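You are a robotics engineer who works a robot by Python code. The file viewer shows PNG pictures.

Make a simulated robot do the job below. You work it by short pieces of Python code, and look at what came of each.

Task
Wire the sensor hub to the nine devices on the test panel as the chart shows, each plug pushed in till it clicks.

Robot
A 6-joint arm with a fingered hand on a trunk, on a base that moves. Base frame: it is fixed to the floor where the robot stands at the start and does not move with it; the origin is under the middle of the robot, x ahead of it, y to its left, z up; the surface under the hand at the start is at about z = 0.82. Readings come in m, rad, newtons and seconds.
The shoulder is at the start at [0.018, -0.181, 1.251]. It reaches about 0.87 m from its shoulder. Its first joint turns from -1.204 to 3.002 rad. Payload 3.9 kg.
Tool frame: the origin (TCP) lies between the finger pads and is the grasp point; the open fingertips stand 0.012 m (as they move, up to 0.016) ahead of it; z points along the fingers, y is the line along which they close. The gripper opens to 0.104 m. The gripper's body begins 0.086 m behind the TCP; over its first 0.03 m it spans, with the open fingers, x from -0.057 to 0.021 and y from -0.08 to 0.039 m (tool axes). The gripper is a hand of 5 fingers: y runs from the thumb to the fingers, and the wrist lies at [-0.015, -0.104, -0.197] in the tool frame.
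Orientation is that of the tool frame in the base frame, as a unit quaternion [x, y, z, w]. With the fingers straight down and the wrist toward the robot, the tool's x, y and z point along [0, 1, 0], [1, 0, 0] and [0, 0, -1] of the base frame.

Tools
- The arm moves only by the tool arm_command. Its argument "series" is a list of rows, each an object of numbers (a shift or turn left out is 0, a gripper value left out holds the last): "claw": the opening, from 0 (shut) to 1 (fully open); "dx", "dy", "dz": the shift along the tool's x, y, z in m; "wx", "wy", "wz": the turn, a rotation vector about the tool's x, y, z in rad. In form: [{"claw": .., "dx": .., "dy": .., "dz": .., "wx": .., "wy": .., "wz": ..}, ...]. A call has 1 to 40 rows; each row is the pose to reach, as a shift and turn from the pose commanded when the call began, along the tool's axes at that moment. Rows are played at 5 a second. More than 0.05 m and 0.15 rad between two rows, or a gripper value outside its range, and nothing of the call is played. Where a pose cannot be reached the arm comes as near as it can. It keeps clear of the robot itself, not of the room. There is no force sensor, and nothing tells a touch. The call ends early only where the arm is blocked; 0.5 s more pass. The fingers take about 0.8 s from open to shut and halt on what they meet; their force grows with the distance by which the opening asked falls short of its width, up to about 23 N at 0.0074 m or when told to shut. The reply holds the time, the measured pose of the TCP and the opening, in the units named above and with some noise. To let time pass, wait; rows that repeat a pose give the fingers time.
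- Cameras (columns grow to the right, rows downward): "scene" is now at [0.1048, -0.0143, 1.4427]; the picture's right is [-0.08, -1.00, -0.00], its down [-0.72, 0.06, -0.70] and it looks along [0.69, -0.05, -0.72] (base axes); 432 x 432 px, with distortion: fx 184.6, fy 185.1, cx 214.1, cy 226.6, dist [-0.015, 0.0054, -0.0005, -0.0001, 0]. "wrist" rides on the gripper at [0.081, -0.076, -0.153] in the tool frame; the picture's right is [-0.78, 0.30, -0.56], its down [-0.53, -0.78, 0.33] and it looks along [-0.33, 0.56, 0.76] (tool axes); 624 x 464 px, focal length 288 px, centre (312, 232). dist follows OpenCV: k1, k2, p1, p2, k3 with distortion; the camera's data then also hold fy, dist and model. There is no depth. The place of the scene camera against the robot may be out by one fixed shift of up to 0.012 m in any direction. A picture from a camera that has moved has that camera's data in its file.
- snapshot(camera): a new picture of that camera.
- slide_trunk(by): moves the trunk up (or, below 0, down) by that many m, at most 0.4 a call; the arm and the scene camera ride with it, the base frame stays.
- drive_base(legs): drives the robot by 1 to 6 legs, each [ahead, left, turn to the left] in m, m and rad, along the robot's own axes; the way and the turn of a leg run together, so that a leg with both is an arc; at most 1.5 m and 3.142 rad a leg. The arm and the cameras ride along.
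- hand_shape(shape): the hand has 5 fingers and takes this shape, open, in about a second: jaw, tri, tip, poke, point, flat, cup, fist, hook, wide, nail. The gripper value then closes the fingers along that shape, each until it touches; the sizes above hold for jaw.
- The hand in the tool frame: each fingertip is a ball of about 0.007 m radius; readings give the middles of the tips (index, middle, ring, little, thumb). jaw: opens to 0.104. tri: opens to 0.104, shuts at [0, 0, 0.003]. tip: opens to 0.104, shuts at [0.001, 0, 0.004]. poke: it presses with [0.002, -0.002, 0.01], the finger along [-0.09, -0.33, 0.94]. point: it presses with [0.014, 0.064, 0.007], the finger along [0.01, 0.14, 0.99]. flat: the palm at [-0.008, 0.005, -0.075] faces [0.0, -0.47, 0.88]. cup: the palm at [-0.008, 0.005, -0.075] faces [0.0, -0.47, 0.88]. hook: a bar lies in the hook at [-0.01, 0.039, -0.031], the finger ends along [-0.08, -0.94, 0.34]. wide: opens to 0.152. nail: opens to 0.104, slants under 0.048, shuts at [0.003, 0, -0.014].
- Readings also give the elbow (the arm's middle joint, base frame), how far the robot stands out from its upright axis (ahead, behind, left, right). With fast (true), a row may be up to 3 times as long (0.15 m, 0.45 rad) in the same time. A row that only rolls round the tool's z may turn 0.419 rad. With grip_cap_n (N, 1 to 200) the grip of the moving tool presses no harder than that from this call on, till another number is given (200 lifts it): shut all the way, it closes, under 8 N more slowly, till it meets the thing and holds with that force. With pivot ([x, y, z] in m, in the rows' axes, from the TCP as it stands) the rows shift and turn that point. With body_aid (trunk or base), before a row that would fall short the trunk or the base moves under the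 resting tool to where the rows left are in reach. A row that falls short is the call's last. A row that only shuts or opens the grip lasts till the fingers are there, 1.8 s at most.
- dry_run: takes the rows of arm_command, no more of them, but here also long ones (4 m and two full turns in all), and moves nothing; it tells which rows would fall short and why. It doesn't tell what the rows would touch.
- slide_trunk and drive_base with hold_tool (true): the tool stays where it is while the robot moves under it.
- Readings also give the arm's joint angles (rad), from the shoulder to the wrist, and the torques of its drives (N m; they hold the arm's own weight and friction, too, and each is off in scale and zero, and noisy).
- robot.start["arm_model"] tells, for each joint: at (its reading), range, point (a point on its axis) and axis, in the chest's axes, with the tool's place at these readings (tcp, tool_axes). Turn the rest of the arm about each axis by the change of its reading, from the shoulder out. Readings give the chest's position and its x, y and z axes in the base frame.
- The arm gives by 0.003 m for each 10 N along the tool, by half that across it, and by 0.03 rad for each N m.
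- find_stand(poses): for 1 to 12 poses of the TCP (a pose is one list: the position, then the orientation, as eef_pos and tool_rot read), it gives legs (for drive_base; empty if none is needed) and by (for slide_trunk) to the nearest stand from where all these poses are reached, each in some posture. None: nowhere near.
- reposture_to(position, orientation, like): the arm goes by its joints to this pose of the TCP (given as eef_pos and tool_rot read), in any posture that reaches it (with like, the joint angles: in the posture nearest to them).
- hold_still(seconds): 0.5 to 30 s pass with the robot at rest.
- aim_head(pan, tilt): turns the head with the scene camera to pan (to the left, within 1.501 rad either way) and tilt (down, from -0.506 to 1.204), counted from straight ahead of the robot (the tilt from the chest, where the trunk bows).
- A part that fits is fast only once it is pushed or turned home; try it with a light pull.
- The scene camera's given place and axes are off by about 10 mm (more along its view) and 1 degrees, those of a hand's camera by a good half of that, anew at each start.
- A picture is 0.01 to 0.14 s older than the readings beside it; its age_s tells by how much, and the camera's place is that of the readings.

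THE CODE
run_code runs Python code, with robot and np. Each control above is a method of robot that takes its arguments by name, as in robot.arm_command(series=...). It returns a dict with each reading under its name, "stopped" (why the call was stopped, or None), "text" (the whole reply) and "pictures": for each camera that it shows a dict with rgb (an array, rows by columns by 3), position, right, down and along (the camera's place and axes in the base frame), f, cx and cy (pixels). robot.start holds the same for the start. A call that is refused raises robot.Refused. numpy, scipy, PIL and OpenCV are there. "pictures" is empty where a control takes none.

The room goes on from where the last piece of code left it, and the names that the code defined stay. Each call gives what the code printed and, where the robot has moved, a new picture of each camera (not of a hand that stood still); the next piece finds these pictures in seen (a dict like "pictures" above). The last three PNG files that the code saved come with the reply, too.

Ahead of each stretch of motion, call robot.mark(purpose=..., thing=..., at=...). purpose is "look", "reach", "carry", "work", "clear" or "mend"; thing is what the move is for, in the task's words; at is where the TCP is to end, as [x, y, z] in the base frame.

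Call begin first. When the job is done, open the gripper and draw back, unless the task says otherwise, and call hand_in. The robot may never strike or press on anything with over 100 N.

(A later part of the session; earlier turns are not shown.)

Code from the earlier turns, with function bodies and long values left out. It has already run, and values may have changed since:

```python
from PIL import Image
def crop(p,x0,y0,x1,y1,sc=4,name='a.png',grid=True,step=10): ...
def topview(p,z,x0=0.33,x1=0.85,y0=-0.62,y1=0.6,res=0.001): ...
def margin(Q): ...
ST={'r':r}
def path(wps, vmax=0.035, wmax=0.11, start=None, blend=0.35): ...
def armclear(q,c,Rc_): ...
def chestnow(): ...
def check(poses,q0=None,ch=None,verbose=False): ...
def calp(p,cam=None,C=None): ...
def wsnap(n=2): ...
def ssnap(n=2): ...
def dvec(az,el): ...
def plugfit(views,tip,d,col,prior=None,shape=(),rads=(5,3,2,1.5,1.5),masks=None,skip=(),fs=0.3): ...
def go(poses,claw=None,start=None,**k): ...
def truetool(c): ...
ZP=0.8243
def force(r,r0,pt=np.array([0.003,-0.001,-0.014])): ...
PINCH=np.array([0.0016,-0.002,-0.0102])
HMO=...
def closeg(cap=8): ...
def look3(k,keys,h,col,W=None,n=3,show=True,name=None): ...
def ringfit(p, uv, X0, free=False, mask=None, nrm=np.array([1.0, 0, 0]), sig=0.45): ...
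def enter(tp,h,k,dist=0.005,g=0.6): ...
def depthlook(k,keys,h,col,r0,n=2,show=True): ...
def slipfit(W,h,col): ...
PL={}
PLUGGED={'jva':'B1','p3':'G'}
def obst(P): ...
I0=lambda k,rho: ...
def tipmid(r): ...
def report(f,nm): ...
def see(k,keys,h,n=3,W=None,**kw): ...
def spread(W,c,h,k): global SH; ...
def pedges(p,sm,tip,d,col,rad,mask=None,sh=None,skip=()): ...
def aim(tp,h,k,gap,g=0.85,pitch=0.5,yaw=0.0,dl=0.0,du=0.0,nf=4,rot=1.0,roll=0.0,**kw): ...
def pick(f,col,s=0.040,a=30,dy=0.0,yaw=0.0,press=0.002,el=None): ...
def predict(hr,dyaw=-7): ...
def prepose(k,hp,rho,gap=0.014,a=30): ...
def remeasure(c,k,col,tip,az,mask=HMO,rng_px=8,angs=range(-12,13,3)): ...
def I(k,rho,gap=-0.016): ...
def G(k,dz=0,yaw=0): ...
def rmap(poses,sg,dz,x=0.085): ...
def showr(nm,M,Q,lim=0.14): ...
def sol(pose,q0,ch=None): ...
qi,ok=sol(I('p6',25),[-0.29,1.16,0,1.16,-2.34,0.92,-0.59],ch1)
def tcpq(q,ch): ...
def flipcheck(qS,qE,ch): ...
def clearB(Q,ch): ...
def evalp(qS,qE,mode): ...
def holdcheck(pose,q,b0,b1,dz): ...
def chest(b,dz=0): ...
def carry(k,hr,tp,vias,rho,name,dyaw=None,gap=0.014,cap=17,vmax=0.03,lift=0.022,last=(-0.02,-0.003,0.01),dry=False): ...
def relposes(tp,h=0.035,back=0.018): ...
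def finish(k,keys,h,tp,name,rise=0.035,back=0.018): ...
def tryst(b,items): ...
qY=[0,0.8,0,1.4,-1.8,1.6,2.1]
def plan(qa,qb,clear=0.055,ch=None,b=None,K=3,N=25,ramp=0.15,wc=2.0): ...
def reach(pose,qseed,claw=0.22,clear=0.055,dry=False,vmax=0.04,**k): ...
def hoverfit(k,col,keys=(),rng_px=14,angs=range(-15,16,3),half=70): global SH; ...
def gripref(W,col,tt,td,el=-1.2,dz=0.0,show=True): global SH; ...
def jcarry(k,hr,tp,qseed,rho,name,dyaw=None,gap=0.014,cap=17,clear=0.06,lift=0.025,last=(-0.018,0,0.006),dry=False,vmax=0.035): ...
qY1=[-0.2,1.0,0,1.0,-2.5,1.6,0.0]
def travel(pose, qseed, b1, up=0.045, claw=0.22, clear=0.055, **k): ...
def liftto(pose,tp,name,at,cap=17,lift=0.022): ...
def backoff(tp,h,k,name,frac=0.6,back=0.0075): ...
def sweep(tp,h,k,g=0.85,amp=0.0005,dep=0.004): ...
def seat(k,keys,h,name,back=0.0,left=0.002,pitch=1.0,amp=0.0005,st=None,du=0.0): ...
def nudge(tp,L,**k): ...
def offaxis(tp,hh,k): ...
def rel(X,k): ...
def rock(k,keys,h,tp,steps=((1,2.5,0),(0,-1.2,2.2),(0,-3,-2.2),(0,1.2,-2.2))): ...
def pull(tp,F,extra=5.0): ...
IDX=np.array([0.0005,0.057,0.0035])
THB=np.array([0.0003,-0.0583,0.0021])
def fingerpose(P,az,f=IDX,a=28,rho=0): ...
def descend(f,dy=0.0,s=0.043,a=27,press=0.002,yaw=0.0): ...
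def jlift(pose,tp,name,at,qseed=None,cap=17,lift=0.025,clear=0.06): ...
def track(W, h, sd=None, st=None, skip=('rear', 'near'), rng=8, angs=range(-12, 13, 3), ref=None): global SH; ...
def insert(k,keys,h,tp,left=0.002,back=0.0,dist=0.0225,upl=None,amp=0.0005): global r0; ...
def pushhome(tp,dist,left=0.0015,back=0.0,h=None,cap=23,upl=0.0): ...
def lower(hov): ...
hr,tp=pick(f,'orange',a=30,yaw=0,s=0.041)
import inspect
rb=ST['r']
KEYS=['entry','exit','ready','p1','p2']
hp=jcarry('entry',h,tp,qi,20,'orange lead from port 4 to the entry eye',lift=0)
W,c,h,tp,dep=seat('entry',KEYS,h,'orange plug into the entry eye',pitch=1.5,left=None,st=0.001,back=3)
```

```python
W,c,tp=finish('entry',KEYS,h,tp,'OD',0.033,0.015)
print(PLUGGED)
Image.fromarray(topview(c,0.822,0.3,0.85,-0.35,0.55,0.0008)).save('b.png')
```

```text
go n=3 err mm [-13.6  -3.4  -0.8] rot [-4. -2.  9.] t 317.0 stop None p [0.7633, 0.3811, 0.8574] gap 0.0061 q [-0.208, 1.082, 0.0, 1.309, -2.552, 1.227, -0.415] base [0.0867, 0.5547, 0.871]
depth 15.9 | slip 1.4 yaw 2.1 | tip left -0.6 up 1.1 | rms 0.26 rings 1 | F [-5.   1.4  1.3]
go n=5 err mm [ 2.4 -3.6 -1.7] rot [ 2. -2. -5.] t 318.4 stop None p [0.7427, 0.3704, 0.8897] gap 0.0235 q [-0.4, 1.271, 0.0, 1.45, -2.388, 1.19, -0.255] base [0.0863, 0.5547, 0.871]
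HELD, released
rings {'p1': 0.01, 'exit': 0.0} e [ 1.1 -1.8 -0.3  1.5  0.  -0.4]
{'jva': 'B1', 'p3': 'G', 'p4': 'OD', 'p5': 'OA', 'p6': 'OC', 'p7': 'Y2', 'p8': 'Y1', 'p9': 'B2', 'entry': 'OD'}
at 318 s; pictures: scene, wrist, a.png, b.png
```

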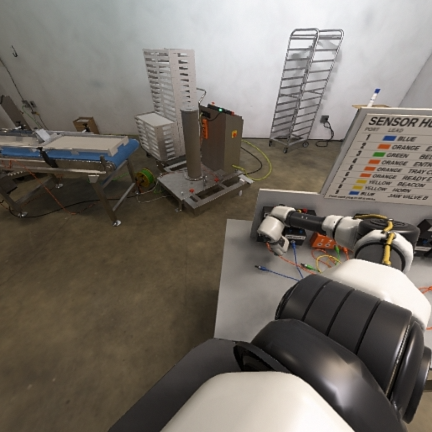

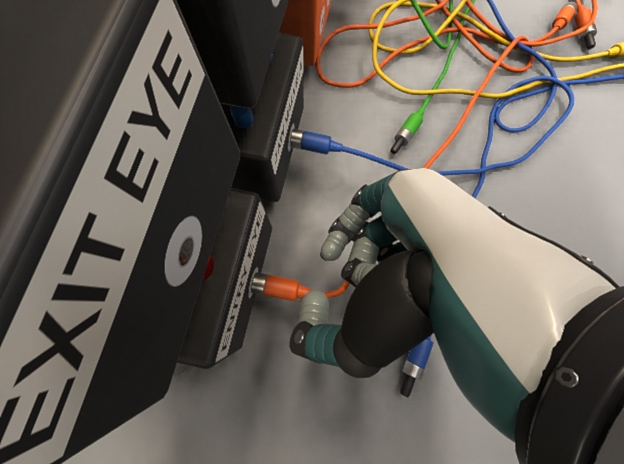

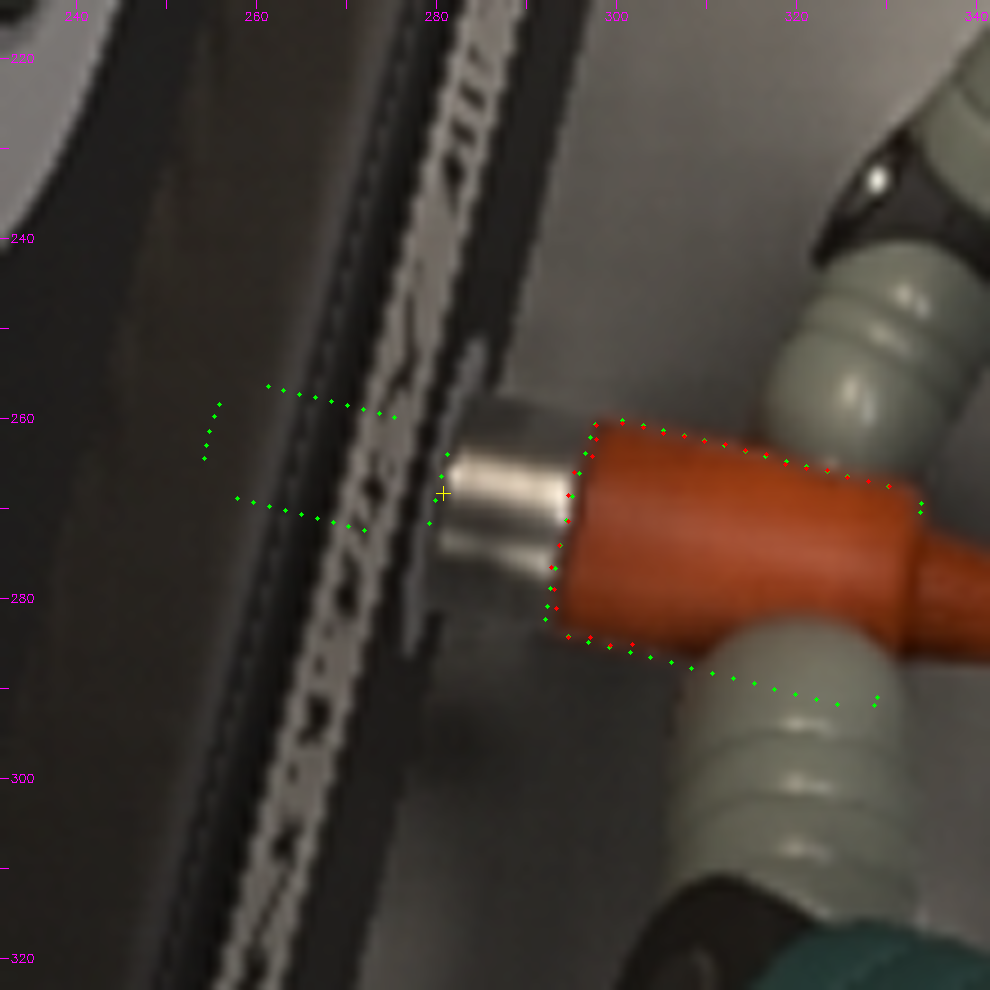

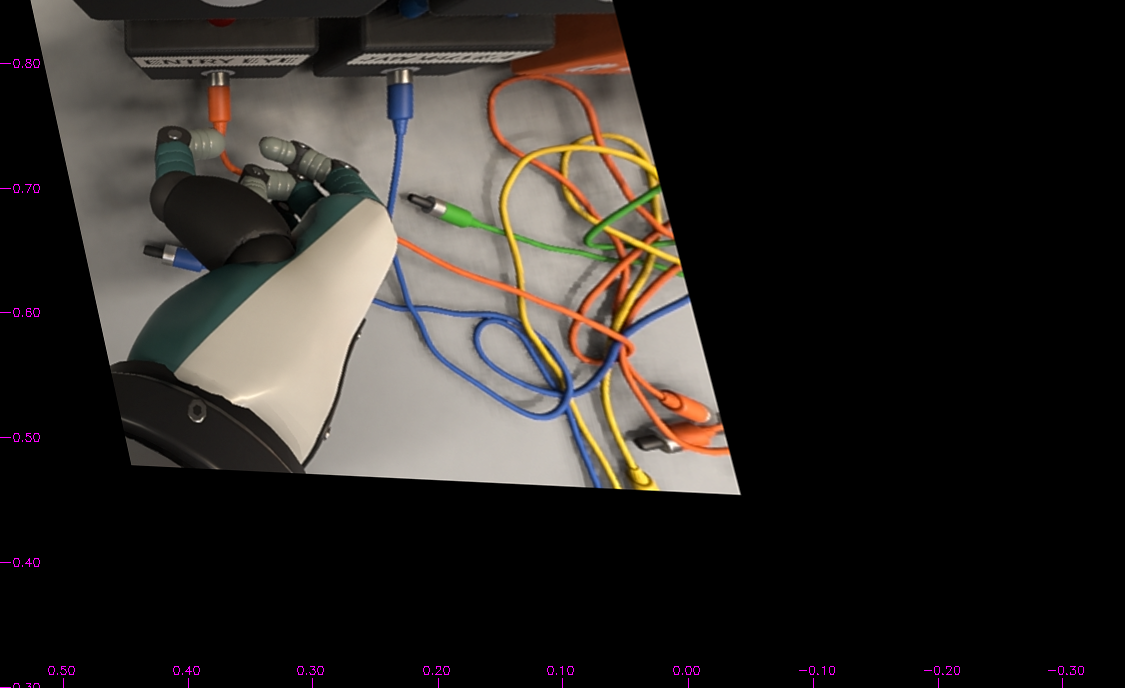

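```python
S=ssnap(3);Image.fromarray(topview(calp(S),0.822,0.3,0.85,-0.55,0.55,0.001)).save('a.png')
W=wsnap(4);im=Image.fromarray(np.clip(W['rgb'],0,255).astype(np.uint8)).crop((324,0,624,200)).resize((1200,800),Image.BICUBIC);im.save('b.png')
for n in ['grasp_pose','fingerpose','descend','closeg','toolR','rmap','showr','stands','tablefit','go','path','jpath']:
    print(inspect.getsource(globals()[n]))
print(qi,qY,qY1,IDX,THB,PINCH)
```

```text
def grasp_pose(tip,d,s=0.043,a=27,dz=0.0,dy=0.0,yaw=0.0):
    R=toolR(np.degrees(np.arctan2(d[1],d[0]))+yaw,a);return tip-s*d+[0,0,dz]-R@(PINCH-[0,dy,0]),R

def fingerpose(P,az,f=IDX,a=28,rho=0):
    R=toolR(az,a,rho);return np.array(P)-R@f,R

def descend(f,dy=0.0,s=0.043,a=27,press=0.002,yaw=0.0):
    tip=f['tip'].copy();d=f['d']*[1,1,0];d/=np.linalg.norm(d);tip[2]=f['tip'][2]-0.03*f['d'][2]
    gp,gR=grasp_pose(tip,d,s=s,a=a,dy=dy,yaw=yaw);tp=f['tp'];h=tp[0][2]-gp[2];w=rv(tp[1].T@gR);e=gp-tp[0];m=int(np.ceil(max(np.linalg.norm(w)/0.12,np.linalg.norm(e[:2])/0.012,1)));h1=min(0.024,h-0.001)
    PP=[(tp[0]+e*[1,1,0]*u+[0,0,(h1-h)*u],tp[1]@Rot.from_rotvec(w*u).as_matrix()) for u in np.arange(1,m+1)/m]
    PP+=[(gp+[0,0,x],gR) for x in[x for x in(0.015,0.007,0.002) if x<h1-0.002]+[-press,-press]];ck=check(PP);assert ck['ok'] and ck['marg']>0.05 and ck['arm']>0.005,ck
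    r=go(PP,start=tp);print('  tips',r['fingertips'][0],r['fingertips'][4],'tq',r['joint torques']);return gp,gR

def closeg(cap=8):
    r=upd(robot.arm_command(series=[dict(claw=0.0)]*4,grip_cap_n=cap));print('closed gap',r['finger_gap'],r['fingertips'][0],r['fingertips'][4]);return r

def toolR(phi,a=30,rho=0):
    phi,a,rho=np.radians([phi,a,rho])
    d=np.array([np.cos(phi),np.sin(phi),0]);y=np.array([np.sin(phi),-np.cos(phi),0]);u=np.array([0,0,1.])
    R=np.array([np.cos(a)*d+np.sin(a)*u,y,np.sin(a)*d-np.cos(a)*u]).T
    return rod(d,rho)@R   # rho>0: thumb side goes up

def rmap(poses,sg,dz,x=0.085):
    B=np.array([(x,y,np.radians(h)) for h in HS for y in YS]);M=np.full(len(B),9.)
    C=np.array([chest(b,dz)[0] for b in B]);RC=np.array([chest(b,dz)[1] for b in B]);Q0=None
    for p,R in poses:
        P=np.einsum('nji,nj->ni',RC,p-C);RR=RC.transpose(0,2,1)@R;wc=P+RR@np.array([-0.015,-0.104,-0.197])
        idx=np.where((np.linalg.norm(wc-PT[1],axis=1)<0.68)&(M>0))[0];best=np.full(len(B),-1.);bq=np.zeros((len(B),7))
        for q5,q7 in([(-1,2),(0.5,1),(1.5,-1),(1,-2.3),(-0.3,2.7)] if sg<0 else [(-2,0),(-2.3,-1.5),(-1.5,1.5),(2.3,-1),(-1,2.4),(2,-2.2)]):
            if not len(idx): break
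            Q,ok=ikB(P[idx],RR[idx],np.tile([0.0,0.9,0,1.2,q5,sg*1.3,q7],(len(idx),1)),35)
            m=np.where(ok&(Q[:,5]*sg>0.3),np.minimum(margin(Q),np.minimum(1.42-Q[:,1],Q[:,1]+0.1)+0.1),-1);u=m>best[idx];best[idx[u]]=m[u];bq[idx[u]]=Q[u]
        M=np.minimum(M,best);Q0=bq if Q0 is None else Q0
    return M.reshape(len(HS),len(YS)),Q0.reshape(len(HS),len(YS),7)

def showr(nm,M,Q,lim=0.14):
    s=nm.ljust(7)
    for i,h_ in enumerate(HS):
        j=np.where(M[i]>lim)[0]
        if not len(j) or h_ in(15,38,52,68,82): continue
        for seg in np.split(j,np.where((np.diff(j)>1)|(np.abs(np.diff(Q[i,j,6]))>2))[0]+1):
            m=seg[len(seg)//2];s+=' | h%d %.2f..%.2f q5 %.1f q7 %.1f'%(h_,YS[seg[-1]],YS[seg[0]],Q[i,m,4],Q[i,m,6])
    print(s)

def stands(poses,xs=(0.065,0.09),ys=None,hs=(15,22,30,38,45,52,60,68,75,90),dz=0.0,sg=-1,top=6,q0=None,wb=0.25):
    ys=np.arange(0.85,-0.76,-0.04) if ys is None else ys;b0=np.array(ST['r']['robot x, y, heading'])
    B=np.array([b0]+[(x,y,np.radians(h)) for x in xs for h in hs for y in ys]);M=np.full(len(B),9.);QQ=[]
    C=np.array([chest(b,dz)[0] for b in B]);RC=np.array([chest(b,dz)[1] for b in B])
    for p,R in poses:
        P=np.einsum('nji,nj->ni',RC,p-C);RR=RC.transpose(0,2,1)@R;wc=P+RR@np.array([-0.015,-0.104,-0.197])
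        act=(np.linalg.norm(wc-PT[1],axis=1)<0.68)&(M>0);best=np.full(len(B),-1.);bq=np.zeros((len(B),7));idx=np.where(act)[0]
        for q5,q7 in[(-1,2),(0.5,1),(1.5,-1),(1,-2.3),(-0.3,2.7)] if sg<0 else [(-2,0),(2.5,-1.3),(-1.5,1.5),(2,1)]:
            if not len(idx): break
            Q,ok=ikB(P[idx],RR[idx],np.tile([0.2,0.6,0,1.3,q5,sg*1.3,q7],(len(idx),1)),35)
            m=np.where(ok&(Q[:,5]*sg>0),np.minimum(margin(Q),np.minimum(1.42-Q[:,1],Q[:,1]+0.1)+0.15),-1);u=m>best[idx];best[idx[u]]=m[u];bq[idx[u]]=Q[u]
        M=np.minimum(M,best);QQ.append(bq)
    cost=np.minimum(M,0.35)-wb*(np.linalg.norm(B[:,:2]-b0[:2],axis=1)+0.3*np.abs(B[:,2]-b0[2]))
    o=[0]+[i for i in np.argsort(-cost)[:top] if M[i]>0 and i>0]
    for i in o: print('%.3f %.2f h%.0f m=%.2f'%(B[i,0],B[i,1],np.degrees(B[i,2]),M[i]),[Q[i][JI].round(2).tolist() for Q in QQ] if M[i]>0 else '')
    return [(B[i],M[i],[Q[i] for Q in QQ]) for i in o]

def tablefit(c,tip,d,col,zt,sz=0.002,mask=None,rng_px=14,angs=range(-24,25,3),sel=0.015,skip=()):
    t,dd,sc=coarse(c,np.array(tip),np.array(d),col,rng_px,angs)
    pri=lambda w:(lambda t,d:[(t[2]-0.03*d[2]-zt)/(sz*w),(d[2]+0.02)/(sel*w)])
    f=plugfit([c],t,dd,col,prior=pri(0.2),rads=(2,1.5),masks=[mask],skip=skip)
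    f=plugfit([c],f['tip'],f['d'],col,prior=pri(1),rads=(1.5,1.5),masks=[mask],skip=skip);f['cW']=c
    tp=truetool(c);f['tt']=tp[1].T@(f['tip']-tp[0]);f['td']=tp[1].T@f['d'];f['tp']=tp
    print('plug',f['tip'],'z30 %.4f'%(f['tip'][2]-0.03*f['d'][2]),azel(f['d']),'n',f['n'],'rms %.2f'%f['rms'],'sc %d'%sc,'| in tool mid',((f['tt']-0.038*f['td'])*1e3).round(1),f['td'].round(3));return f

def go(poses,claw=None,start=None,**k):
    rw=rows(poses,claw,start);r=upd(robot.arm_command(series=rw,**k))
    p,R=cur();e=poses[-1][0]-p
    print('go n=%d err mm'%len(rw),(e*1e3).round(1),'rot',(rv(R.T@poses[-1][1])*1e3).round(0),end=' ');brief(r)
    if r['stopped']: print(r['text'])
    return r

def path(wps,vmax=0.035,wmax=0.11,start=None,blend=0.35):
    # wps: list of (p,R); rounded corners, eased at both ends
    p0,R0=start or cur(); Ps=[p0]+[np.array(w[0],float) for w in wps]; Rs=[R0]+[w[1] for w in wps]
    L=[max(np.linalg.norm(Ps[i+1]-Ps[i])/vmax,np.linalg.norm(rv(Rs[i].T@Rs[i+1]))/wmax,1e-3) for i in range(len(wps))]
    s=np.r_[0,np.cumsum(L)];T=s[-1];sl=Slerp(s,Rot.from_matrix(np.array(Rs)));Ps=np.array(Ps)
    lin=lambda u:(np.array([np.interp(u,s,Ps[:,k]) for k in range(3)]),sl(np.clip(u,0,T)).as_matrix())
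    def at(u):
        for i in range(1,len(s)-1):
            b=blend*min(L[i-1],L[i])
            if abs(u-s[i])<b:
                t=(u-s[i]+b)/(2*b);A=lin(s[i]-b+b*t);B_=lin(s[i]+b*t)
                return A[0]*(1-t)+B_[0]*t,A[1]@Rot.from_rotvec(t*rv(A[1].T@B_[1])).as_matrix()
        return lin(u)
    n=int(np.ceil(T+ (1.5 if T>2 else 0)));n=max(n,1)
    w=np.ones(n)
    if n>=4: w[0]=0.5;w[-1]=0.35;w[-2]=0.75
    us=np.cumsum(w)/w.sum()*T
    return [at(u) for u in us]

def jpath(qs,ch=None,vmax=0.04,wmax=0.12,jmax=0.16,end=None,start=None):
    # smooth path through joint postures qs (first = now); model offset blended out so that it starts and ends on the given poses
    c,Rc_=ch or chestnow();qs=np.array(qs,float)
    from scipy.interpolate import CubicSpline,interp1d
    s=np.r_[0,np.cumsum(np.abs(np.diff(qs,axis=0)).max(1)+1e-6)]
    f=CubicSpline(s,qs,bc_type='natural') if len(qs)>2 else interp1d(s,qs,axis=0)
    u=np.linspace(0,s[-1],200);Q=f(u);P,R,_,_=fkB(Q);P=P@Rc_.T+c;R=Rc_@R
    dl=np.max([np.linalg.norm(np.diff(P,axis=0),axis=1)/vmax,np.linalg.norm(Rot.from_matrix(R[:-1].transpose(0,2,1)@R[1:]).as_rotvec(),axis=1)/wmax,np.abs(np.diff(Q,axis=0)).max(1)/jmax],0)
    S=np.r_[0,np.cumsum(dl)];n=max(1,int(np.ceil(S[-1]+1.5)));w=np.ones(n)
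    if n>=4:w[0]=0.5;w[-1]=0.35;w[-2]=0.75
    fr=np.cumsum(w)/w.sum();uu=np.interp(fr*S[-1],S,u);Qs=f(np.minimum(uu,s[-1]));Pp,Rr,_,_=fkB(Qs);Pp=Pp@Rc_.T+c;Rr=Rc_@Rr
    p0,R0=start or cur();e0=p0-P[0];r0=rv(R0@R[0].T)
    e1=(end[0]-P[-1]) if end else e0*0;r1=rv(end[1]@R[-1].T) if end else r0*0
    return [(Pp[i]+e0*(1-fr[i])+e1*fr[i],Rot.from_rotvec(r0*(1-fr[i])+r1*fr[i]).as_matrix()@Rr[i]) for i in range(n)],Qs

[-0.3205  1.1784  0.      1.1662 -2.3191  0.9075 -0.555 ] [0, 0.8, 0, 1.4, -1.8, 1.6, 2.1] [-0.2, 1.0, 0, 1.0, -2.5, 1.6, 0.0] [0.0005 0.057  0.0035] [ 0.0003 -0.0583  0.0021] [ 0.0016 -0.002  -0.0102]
at 318 s; pictures: a.png, b.png
```

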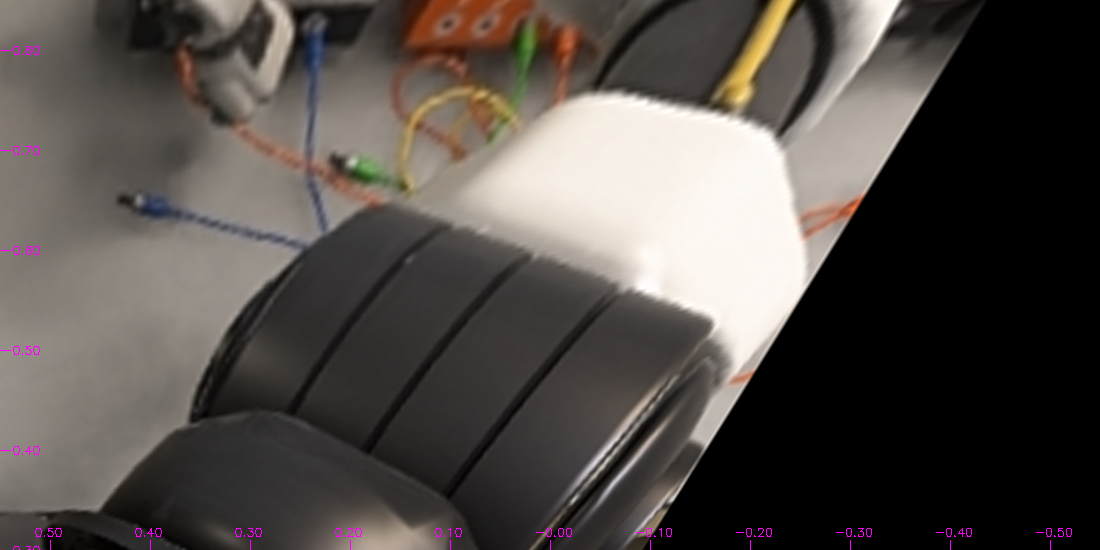

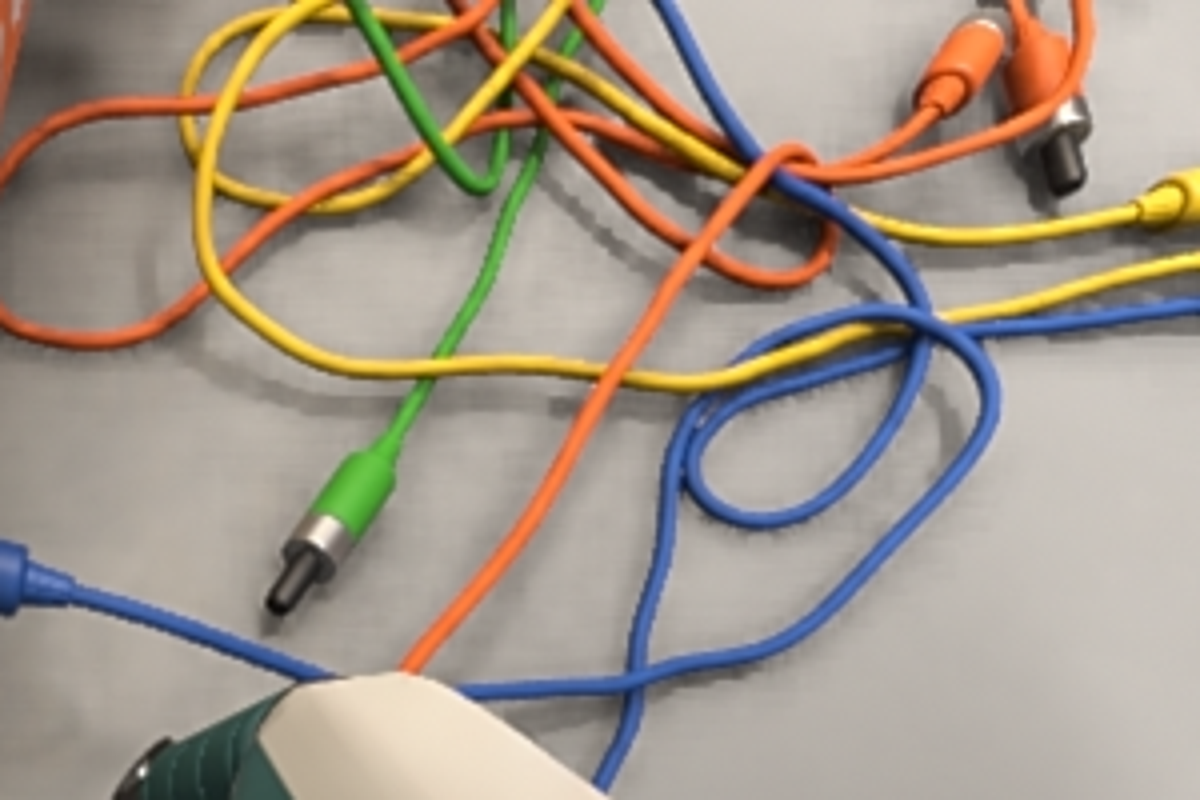

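```python
print({k:(v[0].round(3).tolist(),round(np.degrees(np.arctan2(v[1][1],v[1][0])))) for k,v in PL.items()})
hp=predict(hr,-5)
for hd in (45,50):
  for y in (-0.04,0.0,0.04,0.08,0.12,0.16,0.2):
    tryst(np.array([0.085,y,np.radians(hd)]),[(G('B2a'),qY),(G('B2a',0.07),qY),(I('jvb',20,0.014),qi),(I('jvb',20),qi),(I('horn',20,0.014),qi),(I('horn',20),qi)])
```

```text
{'B1a': ([0.652, 0.437, 0.824], 76), 'B1b': ([0.611, 0.512, 0.824], 77), 'B2a': ([0.374, 0.039, 0.824], -160), 'B2b': ([0.416, 0.075, 0.824], -89), 'Y1a': ([0.637, 0.115, 0.824], -56), 'Y1b': ([0.403, 0.035, 0.824], -158), 'Ga': ([0.748, 0.206, 0.824], 78), 'Gb': ([0.69, 0.217, 0.824], 77), 'Y2a': ([0.393, -0.047, 0.824], -170), 'Y2b': ([0.405, -0.098, 0.824], -168), 'OCa': ([0.595, -0.234, 0.824], -93), 'OCb': ([0.555, -0.205, 0.824], -110), 'ODa': ([0.733, -0.262, 0.824], -64), 'ODb': ([0.683, -0.281, 0.824], -63), 'OAa': ([0.736, -0.364, 0.824], 1), 'OAb': ([0.734, -0.465, 0.824], -38), 'OBa': ([0.521, -0.094, 0.824], 107), 'OBb': ([0.495, -0.098, 0.824], 97)}
[ 0.085 -0.04 ] 45 ok m0.43 q2 0.37 cl0.069 | ok m0.35 q2 0.44 cl0.136 | ok m0.38 q2 1.14 cl0.074 | ok m0.34 q2 1.08 cl0.052 | ok m0.39 q2 1.30 cl0.075 | ok m0.46 q2 1.20 cl0.056
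[0.085 0.   ] 45 ok m0.45 q2 0.45 cl0.069 | ok m0.40 q2 0.55 cl0.136 | ok m0.48 q2 1.21 cl0.074 | ok m0.45 q2 1.14 cl0.053 | ok m0.29 q2 1.29 cl0.083 | ok m0.37 q2 1.20 cl0.065
[0.085 0.04 ] 45 ok m0.48 q2 0.54 cl0.070 | ok m0.46 q2 0.66 cl0.137 | ok m0.51 q2 1.27 cl0.076 | ok m0.56 q2 1.18 cl0.056 | ok m0.23 q2 1.25 cl0.097 | ok m0.26 q2 1.17 cl0.074
[0.085 0.08 ] 45 ok m0.52 q2 0.62 cl0.071 | ok m0.54 q2 0.77 cl0.138 | ok m0.39 q2 1.30 cl0.080 | ok m0.46 q2 1.21 cl0.061 | ok m0.20 q2 1.19 cl0.104 | ok m-0.00 q2 1.12 cl0.074
[0.085 0.12 ] 45 ok m0.56 q2 0.70 cl0.072 | ok m0.63 q2 0.89 cl0.139 | ok m0.29 q2 1.30 cl0.087 | ok m0.37 q2 1.20 cl0.069 | ok m-0.02 q2 1.11 cl0.104 | NO m-0.32 q2 1.07 cl0.046
[0.085 0.16 ] 45 ok m0.61 q2 0.78 cl0.074 | ok m0.56 q2 1.02 cl0.142 | ok m0.22 q2 1.26 cl0.099 | ok m0.27 q2 1.17 cl0.074 | NO m-0.32 q2 1.06 cl0.069 | NO m-0.32 q2 1.06 cl0.027
[0.085 0.2  ] 45 ok m0.64 q2 0.85 cl0.077 | ok m0.38 q2 1.15 cl0.146 | ok m0.19 q2 1.19 cl0.104 | ok m0.02 q2 1.12 cl0.074 | NO m-0.32 q2 1.07 cl0.054 | NO m-0.32 q2 1.09 cl0.034
[ 0.085 -0.04 ] 50 ok m0.51 q2 0.45 cl0.068 | ok m0.46 q2 0.55 cl0.136 | ok m0.52 q2 1.28 cl0.067 | ok m0.50 q2 1.20 cl0.046 | ok m0.21 q2 1.41 cl0.068 | ok m0.32 q2 1.29 cl0.051
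[0.085 0.   ] 50 ok m0.55 q2 0.53 cl0.069 | ok m0.53 q2 0.66 cl0.136 | ok m0.44 q2 1.36 cl0.067 | ok m0.54 q2 1.26 cl0.047 | ok m0.13 q2 1.36 cl0.080 | ok m0.25 q2 1.25 cl0.063
[0.085 0.04 ] 50 ok m0.59 q2 0.62 cl0.070 | ok m0.61 q2 0.77 cl0.137 | ok m0.29 q2 1.41 cl0.068 | ok m0.42 q2 1.29 cl0.051 | ok m0.09 q2 1.28 cl0.097 | ok m0.21 q2 1.20 cl0.074
[0.085 0.08 ] 50 ok m0.64 q2 0.70 cl0.071 | ok m0.69 q2 0.89 cl0.138 | ok m0.19 q2 1.42 cl0.073 | ok m0.31 q2 1.29 cl0.057 | ok m0.11 q2 1.18 cl0.104 | ok m0.01 q2 1.12 cl0.074
[0.085 0.12 ] 50 ok m0.69 q2 0.77 cl0.073 | ok m0.52 q2 1.02 cl0.140 | ok m0.12 q2 1.37 cl0.084 | ok m0.24 q2 1.26 cl0.067 | ok m-0.02 q2 1.09 cl0.104 | NO m-0.32 q2 1.06 cl0.047
[0.085 0.16 ] 50 ok m0.59 q2 0.85 cl0.075 | ok m0.31 q2 1.17 cl0.145 | ok m0.09 q2 1.29 cl0.100 | ok m0.21 q2 1.20 cl0.074 | NO m-0.32 q2 1.03 cl0.074 | NO m-0.32 q2 1.06 cl0.032
[0.085 0.2  ] 50 ok m0.49 q2 0.91 cl0.079 | NO m0.00 q2 1.41 cl0.156 | ok m0.10 q2 1.19 cl0.104 | ok m0.03 q2 1.12 cl0.074 | NO m-0.32 q2 1.03 cl0.066 | NO m-0.32 q2 1.07 cl0.035
at 318 s; pictures: none, as the robot has not moved
```

```python
hov=G('B2a',0.06)
robot.mark(purpose='reach',thing='blue lead from port 9',at=hov[0].tolist())
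travel(hov,qY,[0.085,-0.02,np.radians(45)],up=0.04,claw=0.22)
W=wsnap(3);c=calp(W);Image.fromarray(topview(c,0.822,0.3,0.7,-0.2,0.25,0.0004)).save('a.png')
S=ssnap(3);Image.fromarray(topview(calp(S),0.822,0.3,0.85,-0.55,0.55,0.001)).save('b.png')
```

```text
via [0.399 0.652 0.914] [-0.03  0.53  0.    1.58 -1.81  1.66  2.22]
plan: short 0.000 len 0.45 z 0.876..0.914
23 {'ok': True, 'marg': np.float64(0.35), 'step': np.float64(0.13), 'arm': np.float64(0.071), 'hand': np.float64(0.051), 'q': array([-0.03,  0.53,  0.  ,  1.58, -1.81,  1.66,  2.22])}
go n=23 err mm [ 0.6 -0.5  0.1] rot [-4. -1.  2.] t 323.5 stop None p [0.3982, 0.6521, 0.9142] gap 0.0235 q [-0.028, 0.525, 0.0, 1.593, -1.82, 1.667, 2.231] base [0.0863, 0.5547, 0.871]
drive clear [0.154 0.105] max base x 0.092 tcp ends [0.401 0.054 0.916]
t 328.0 stop None p [0.3991, 0.0487, 0.9146] gap 0.0235 q [-0.03, 0.525, 0.0, 1.593, -1.82, 1.667, 2.232] base [0.0761, -0.0189, 0.788]
at 328 s; pictures: scene, wrist, a.png, b.png
```

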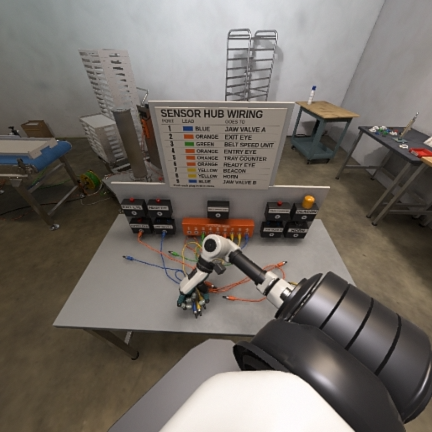

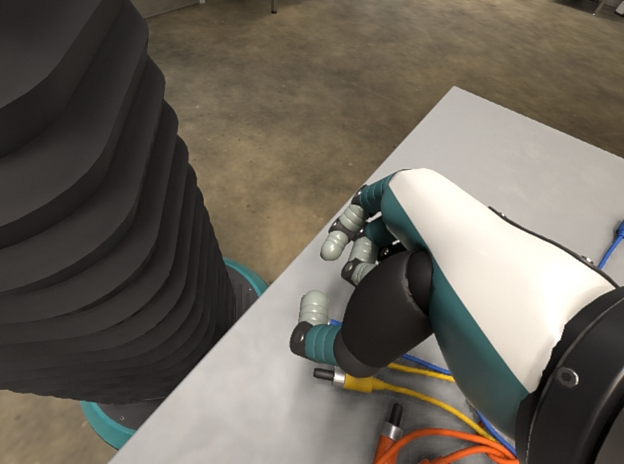

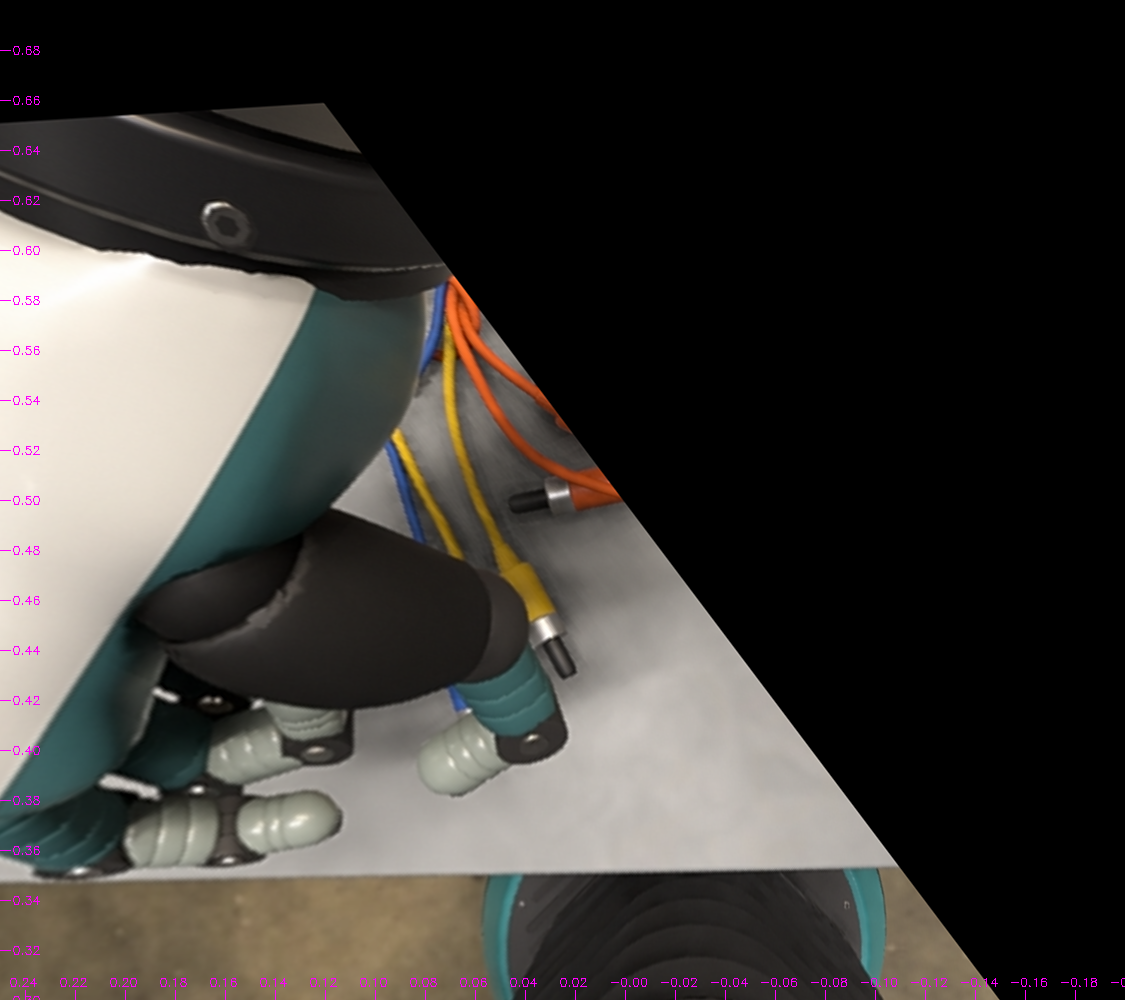

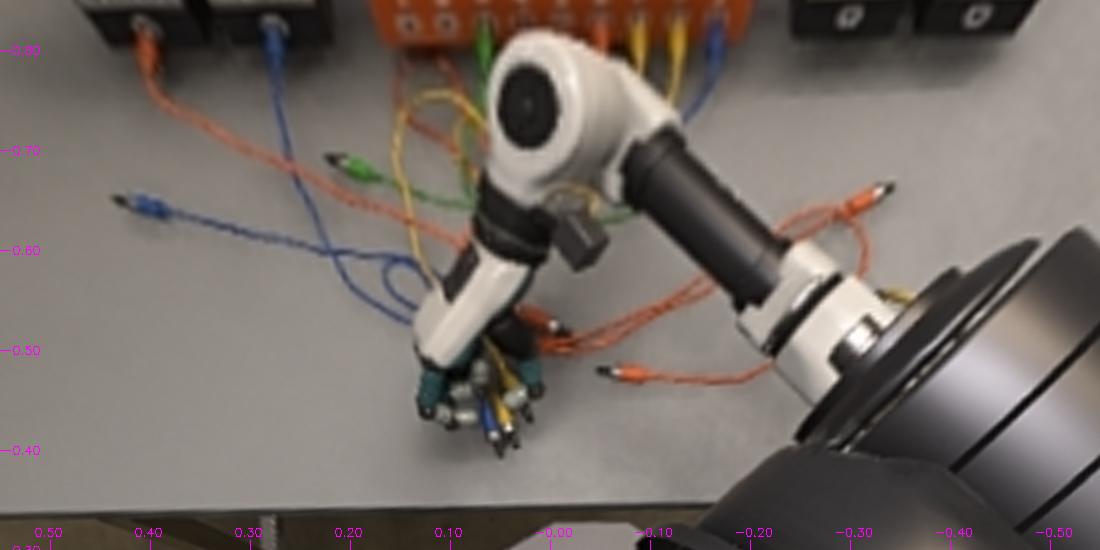

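```python
S=ssnap(8);cs=calp(S);Image.fromarray(topview(cs,0.824,0.34,0.6,-0.12,0.18,0.0003)).save('a.png')
W=wsnap(4);crop(W,290,300,480,464,6,'b.png')
print(HMO.shape if hasattr(HMO,'shape') else HMO)
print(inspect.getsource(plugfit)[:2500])
```

```text
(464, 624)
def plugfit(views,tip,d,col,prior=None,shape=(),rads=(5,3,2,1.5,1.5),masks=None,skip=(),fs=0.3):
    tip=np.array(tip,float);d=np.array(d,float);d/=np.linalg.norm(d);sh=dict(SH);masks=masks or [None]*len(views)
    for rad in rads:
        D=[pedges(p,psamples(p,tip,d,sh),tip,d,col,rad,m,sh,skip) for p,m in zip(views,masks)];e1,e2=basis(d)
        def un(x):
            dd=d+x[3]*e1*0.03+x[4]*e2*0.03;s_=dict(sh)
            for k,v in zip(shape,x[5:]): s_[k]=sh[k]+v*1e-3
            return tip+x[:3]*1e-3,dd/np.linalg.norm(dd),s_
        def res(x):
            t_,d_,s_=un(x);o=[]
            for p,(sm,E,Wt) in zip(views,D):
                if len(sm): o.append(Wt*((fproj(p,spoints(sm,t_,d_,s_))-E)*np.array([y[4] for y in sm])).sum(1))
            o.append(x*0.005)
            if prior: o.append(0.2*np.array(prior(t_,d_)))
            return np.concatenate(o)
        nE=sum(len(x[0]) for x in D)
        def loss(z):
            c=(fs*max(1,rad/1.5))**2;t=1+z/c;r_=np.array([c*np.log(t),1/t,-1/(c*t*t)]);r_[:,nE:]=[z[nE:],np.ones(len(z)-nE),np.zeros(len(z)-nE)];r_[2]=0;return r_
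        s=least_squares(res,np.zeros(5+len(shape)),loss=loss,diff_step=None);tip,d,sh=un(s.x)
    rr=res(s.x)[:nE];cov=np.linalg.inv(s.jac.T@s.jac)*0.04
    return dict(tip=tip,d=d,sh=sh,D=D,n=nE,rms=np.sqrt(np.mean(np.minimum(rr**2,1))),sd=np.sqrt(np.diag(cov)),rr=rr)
at 328 s; pictures: a.png, b.png
```

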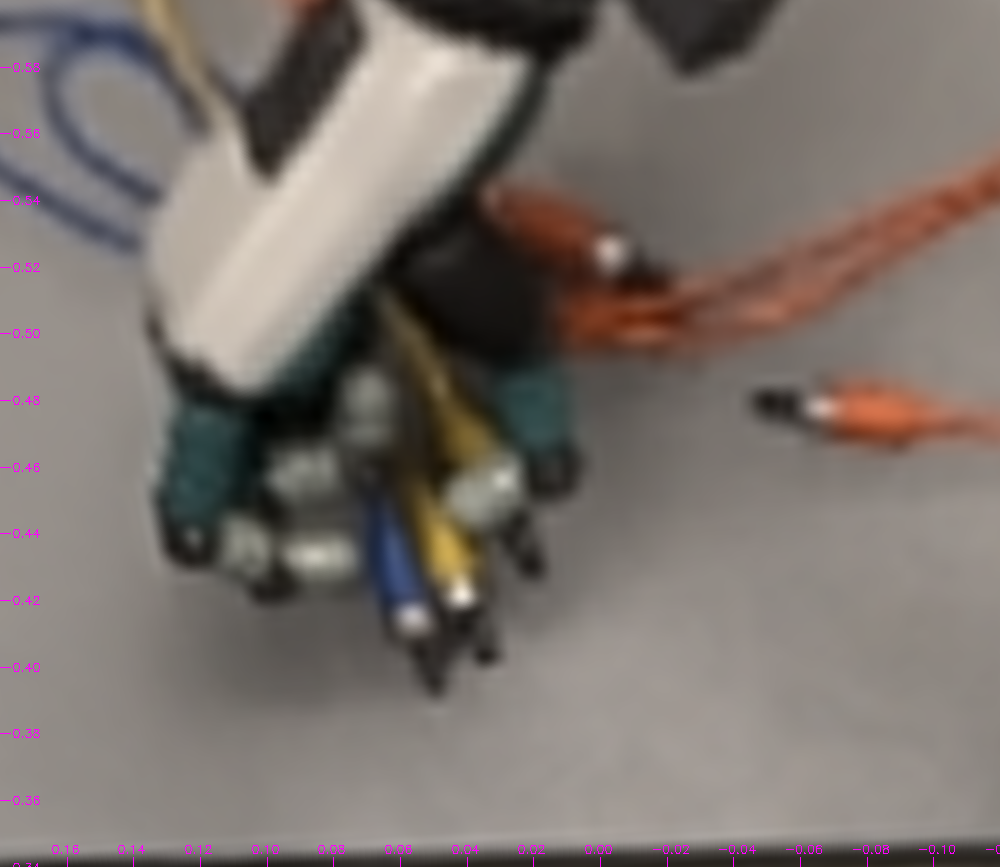

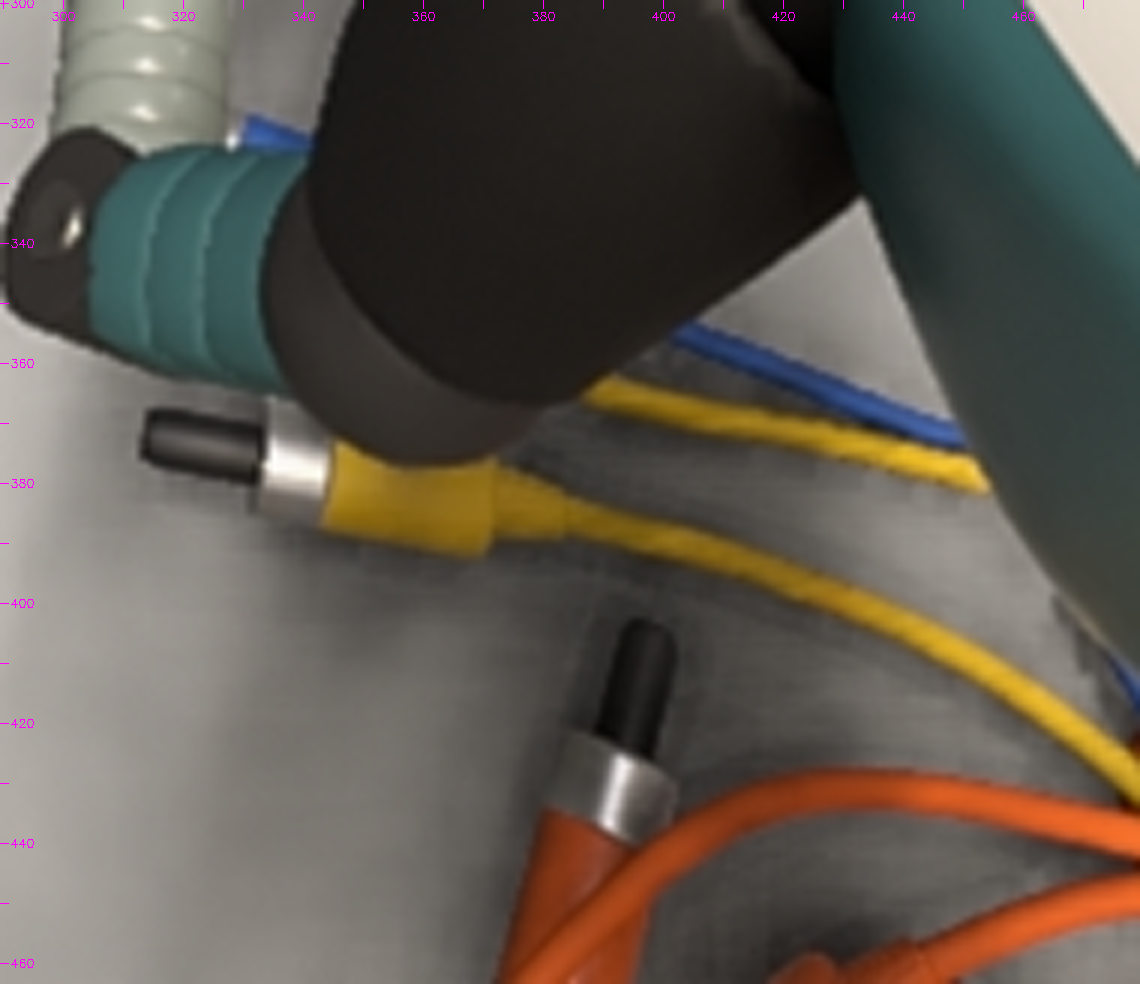

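```python
PL['B2a']=(np.array([0.392,0.049,ZP]),dvec(np.radians(-161),0));PL['Y1b']=(np.array([0.402,0.033,ZP]),dvec(np.radians(-157),0))
f2=remeasure(calp(W),'Y2b','yellow',(0.429,0.021),-153)
def rel(k,s,lat,z):
    t,d=PL[k];e=np.array([d[1],-d[0],0]);P=t-s*d+lat*e;P[2]=z;return P   # lat>0: index side
P=rel('B2a',0.022,-0.036,0.858);hov=fingerpose(P,-160,f=THB,a=28,rho=-3);print(P,hov[0])
tp=truetool(calp(W));PP=path([hov],vmax=0.018,start=tp);print(check(PP))
robot.mark(purpose='reach',thing='blue lead from port 9',at=hov[0].tolist())
r=go(PP,claw=1.0,start=tp);print(r['fingertips'])
W=wsnap(3);c=calp(W);Image.fromarray(topview(c,0.824,0.34,0.56,-0.06,0.18,0.00024)).save('a.png')
```

```text
plug [0.4292 0.0221 0.8237] z30 0.8243 [-153.    -1.1] n 0 rms nan sc 1891 | in tool mid [-95.1 -32.5  47.5] [ 0.849 -0.119  0.515]
[0.4245 0.0221 0.858 ] [0.4058 0.0772 0.8628]
{'ok': True, 'marg': np.float64(0.35), 'step': np.float64(0.05), 'arm': np.float64(0.112), 'hand': np.float64(0.055), 'q': array([ 0.02,  0.42,  0.  ,  1.39, -1.9 ,  1.6 ,  2.04])}
go n=5 err mm [-1.8  0.2 -1.1] rot [-1.  3. -6.] t 329.6 stop None p [0.4076, 0.077, 0.8639] gap 0.1026 q [0.021, 0.426, 0.0, 1.4, -1.899, 1.597, 2.047] base [0.0762, -0.0185, 0.788]
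[[0.0017, 0.0569, 0.0031], [-0.008, -0.0039, -0.0475], [-0.0248, -0.0062, -0.0552], [-0.0365, -0.0087, -0.0619], [0.0004, -0.0587, 0.0027]]
at 330 s; pictures: scene, wrist, a.png
```

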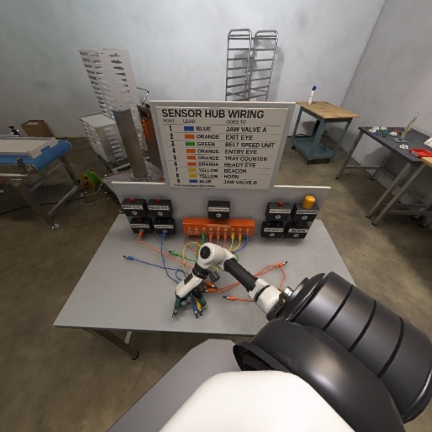

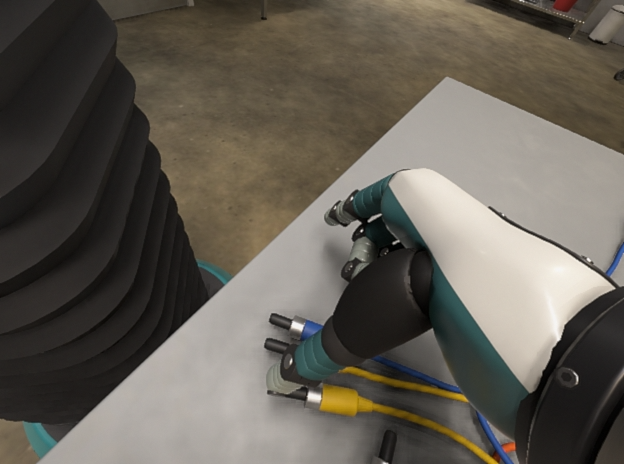

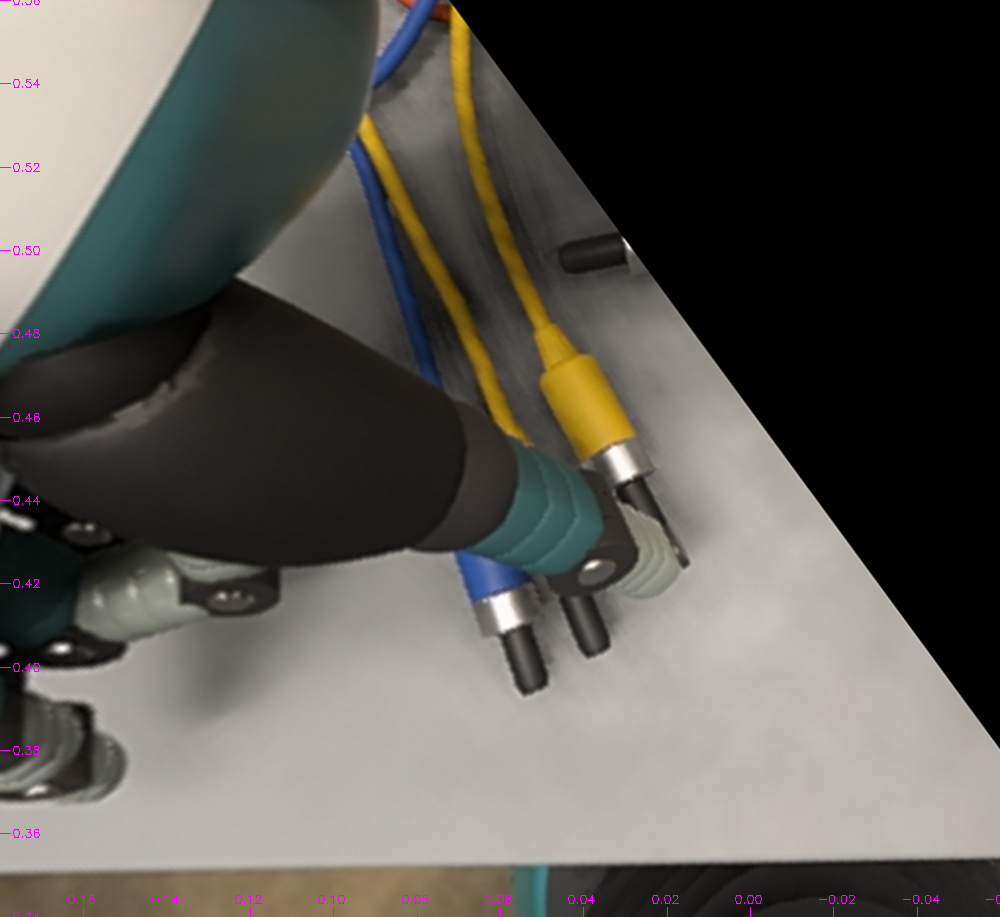

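```python
PL['B2a']=(np.array([0.394,0.0522,ZP]),dvec(np.radians(-163.5),0));PL['Y1b']=(np.array([0.403,0.0362,ZP]),dvec(np.radians(-158),0));PL['Y2b']=(np.array([0.4255,0.0165,ZP]),dvec(np.radians(-149),0))
TH=np.array([0.0004,-0.044,0.006])
tp=truetool(c);p1_=fingerpose(rel('B2a',0.007,-0.0088,0.846),-163,f=TH,a=25,rho=-4);PP=path([p1_],vmax=0.014,start=tp);print(check(PP))
r=go(PP,claw=0.72,start=tp);print(r['fingertips']);TH=np.array(r['fingertips'][4])
W=wsnap(3);c=calp(W);tp=truetool(c);print('thumb',tp[0]+tp[1]@TH,'index',tp[0]+tp[1]@np.array(r['fingertips'][0]),rel('B2a',0.007,-0.0088,0.846))
Image.fromarray(topview(c,0.824,0.34,0.56,-0.06,0.18,0.00024)).save('a.png')
```

```text
{'ok': True, 'marg': np.float64(0.46), 'step': np.float64(0.05), 'arm': np.float64(0.106), 'hand': np.float64(0.05), 'q': array([-0.04,  0.4 ,  0.  ,  1.45, -1.91,  1.5 ,  2.05])}
go n=2 err mm [0.1 0.6 0.6] rot [ 6. -3.  6.] t 331.1 stop None p [0.3932, 0.0876, 0.8537] gap 0.0715 q [-0.04, 0.405, 0.0, 1.457, -1.904, 1.503, 2.053] base [0.0762, -0.0185, 0.788]
[[0.0, 0.0446, 0.0036], [-0.0089, -0.0042, -0.0469], [-0.0248, -0.0062, -0.0552], [-0.0367, -0.0078, -0.0621], [-0.0002, -0.0449, 0.003]]
thumb [0.405  0.0437 0.849 ] index [0.3782 0.1289 0.8553] [0.4032 0.0458 0.846 ]
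at 331 s; pictures: scene, wrist, a.png
```

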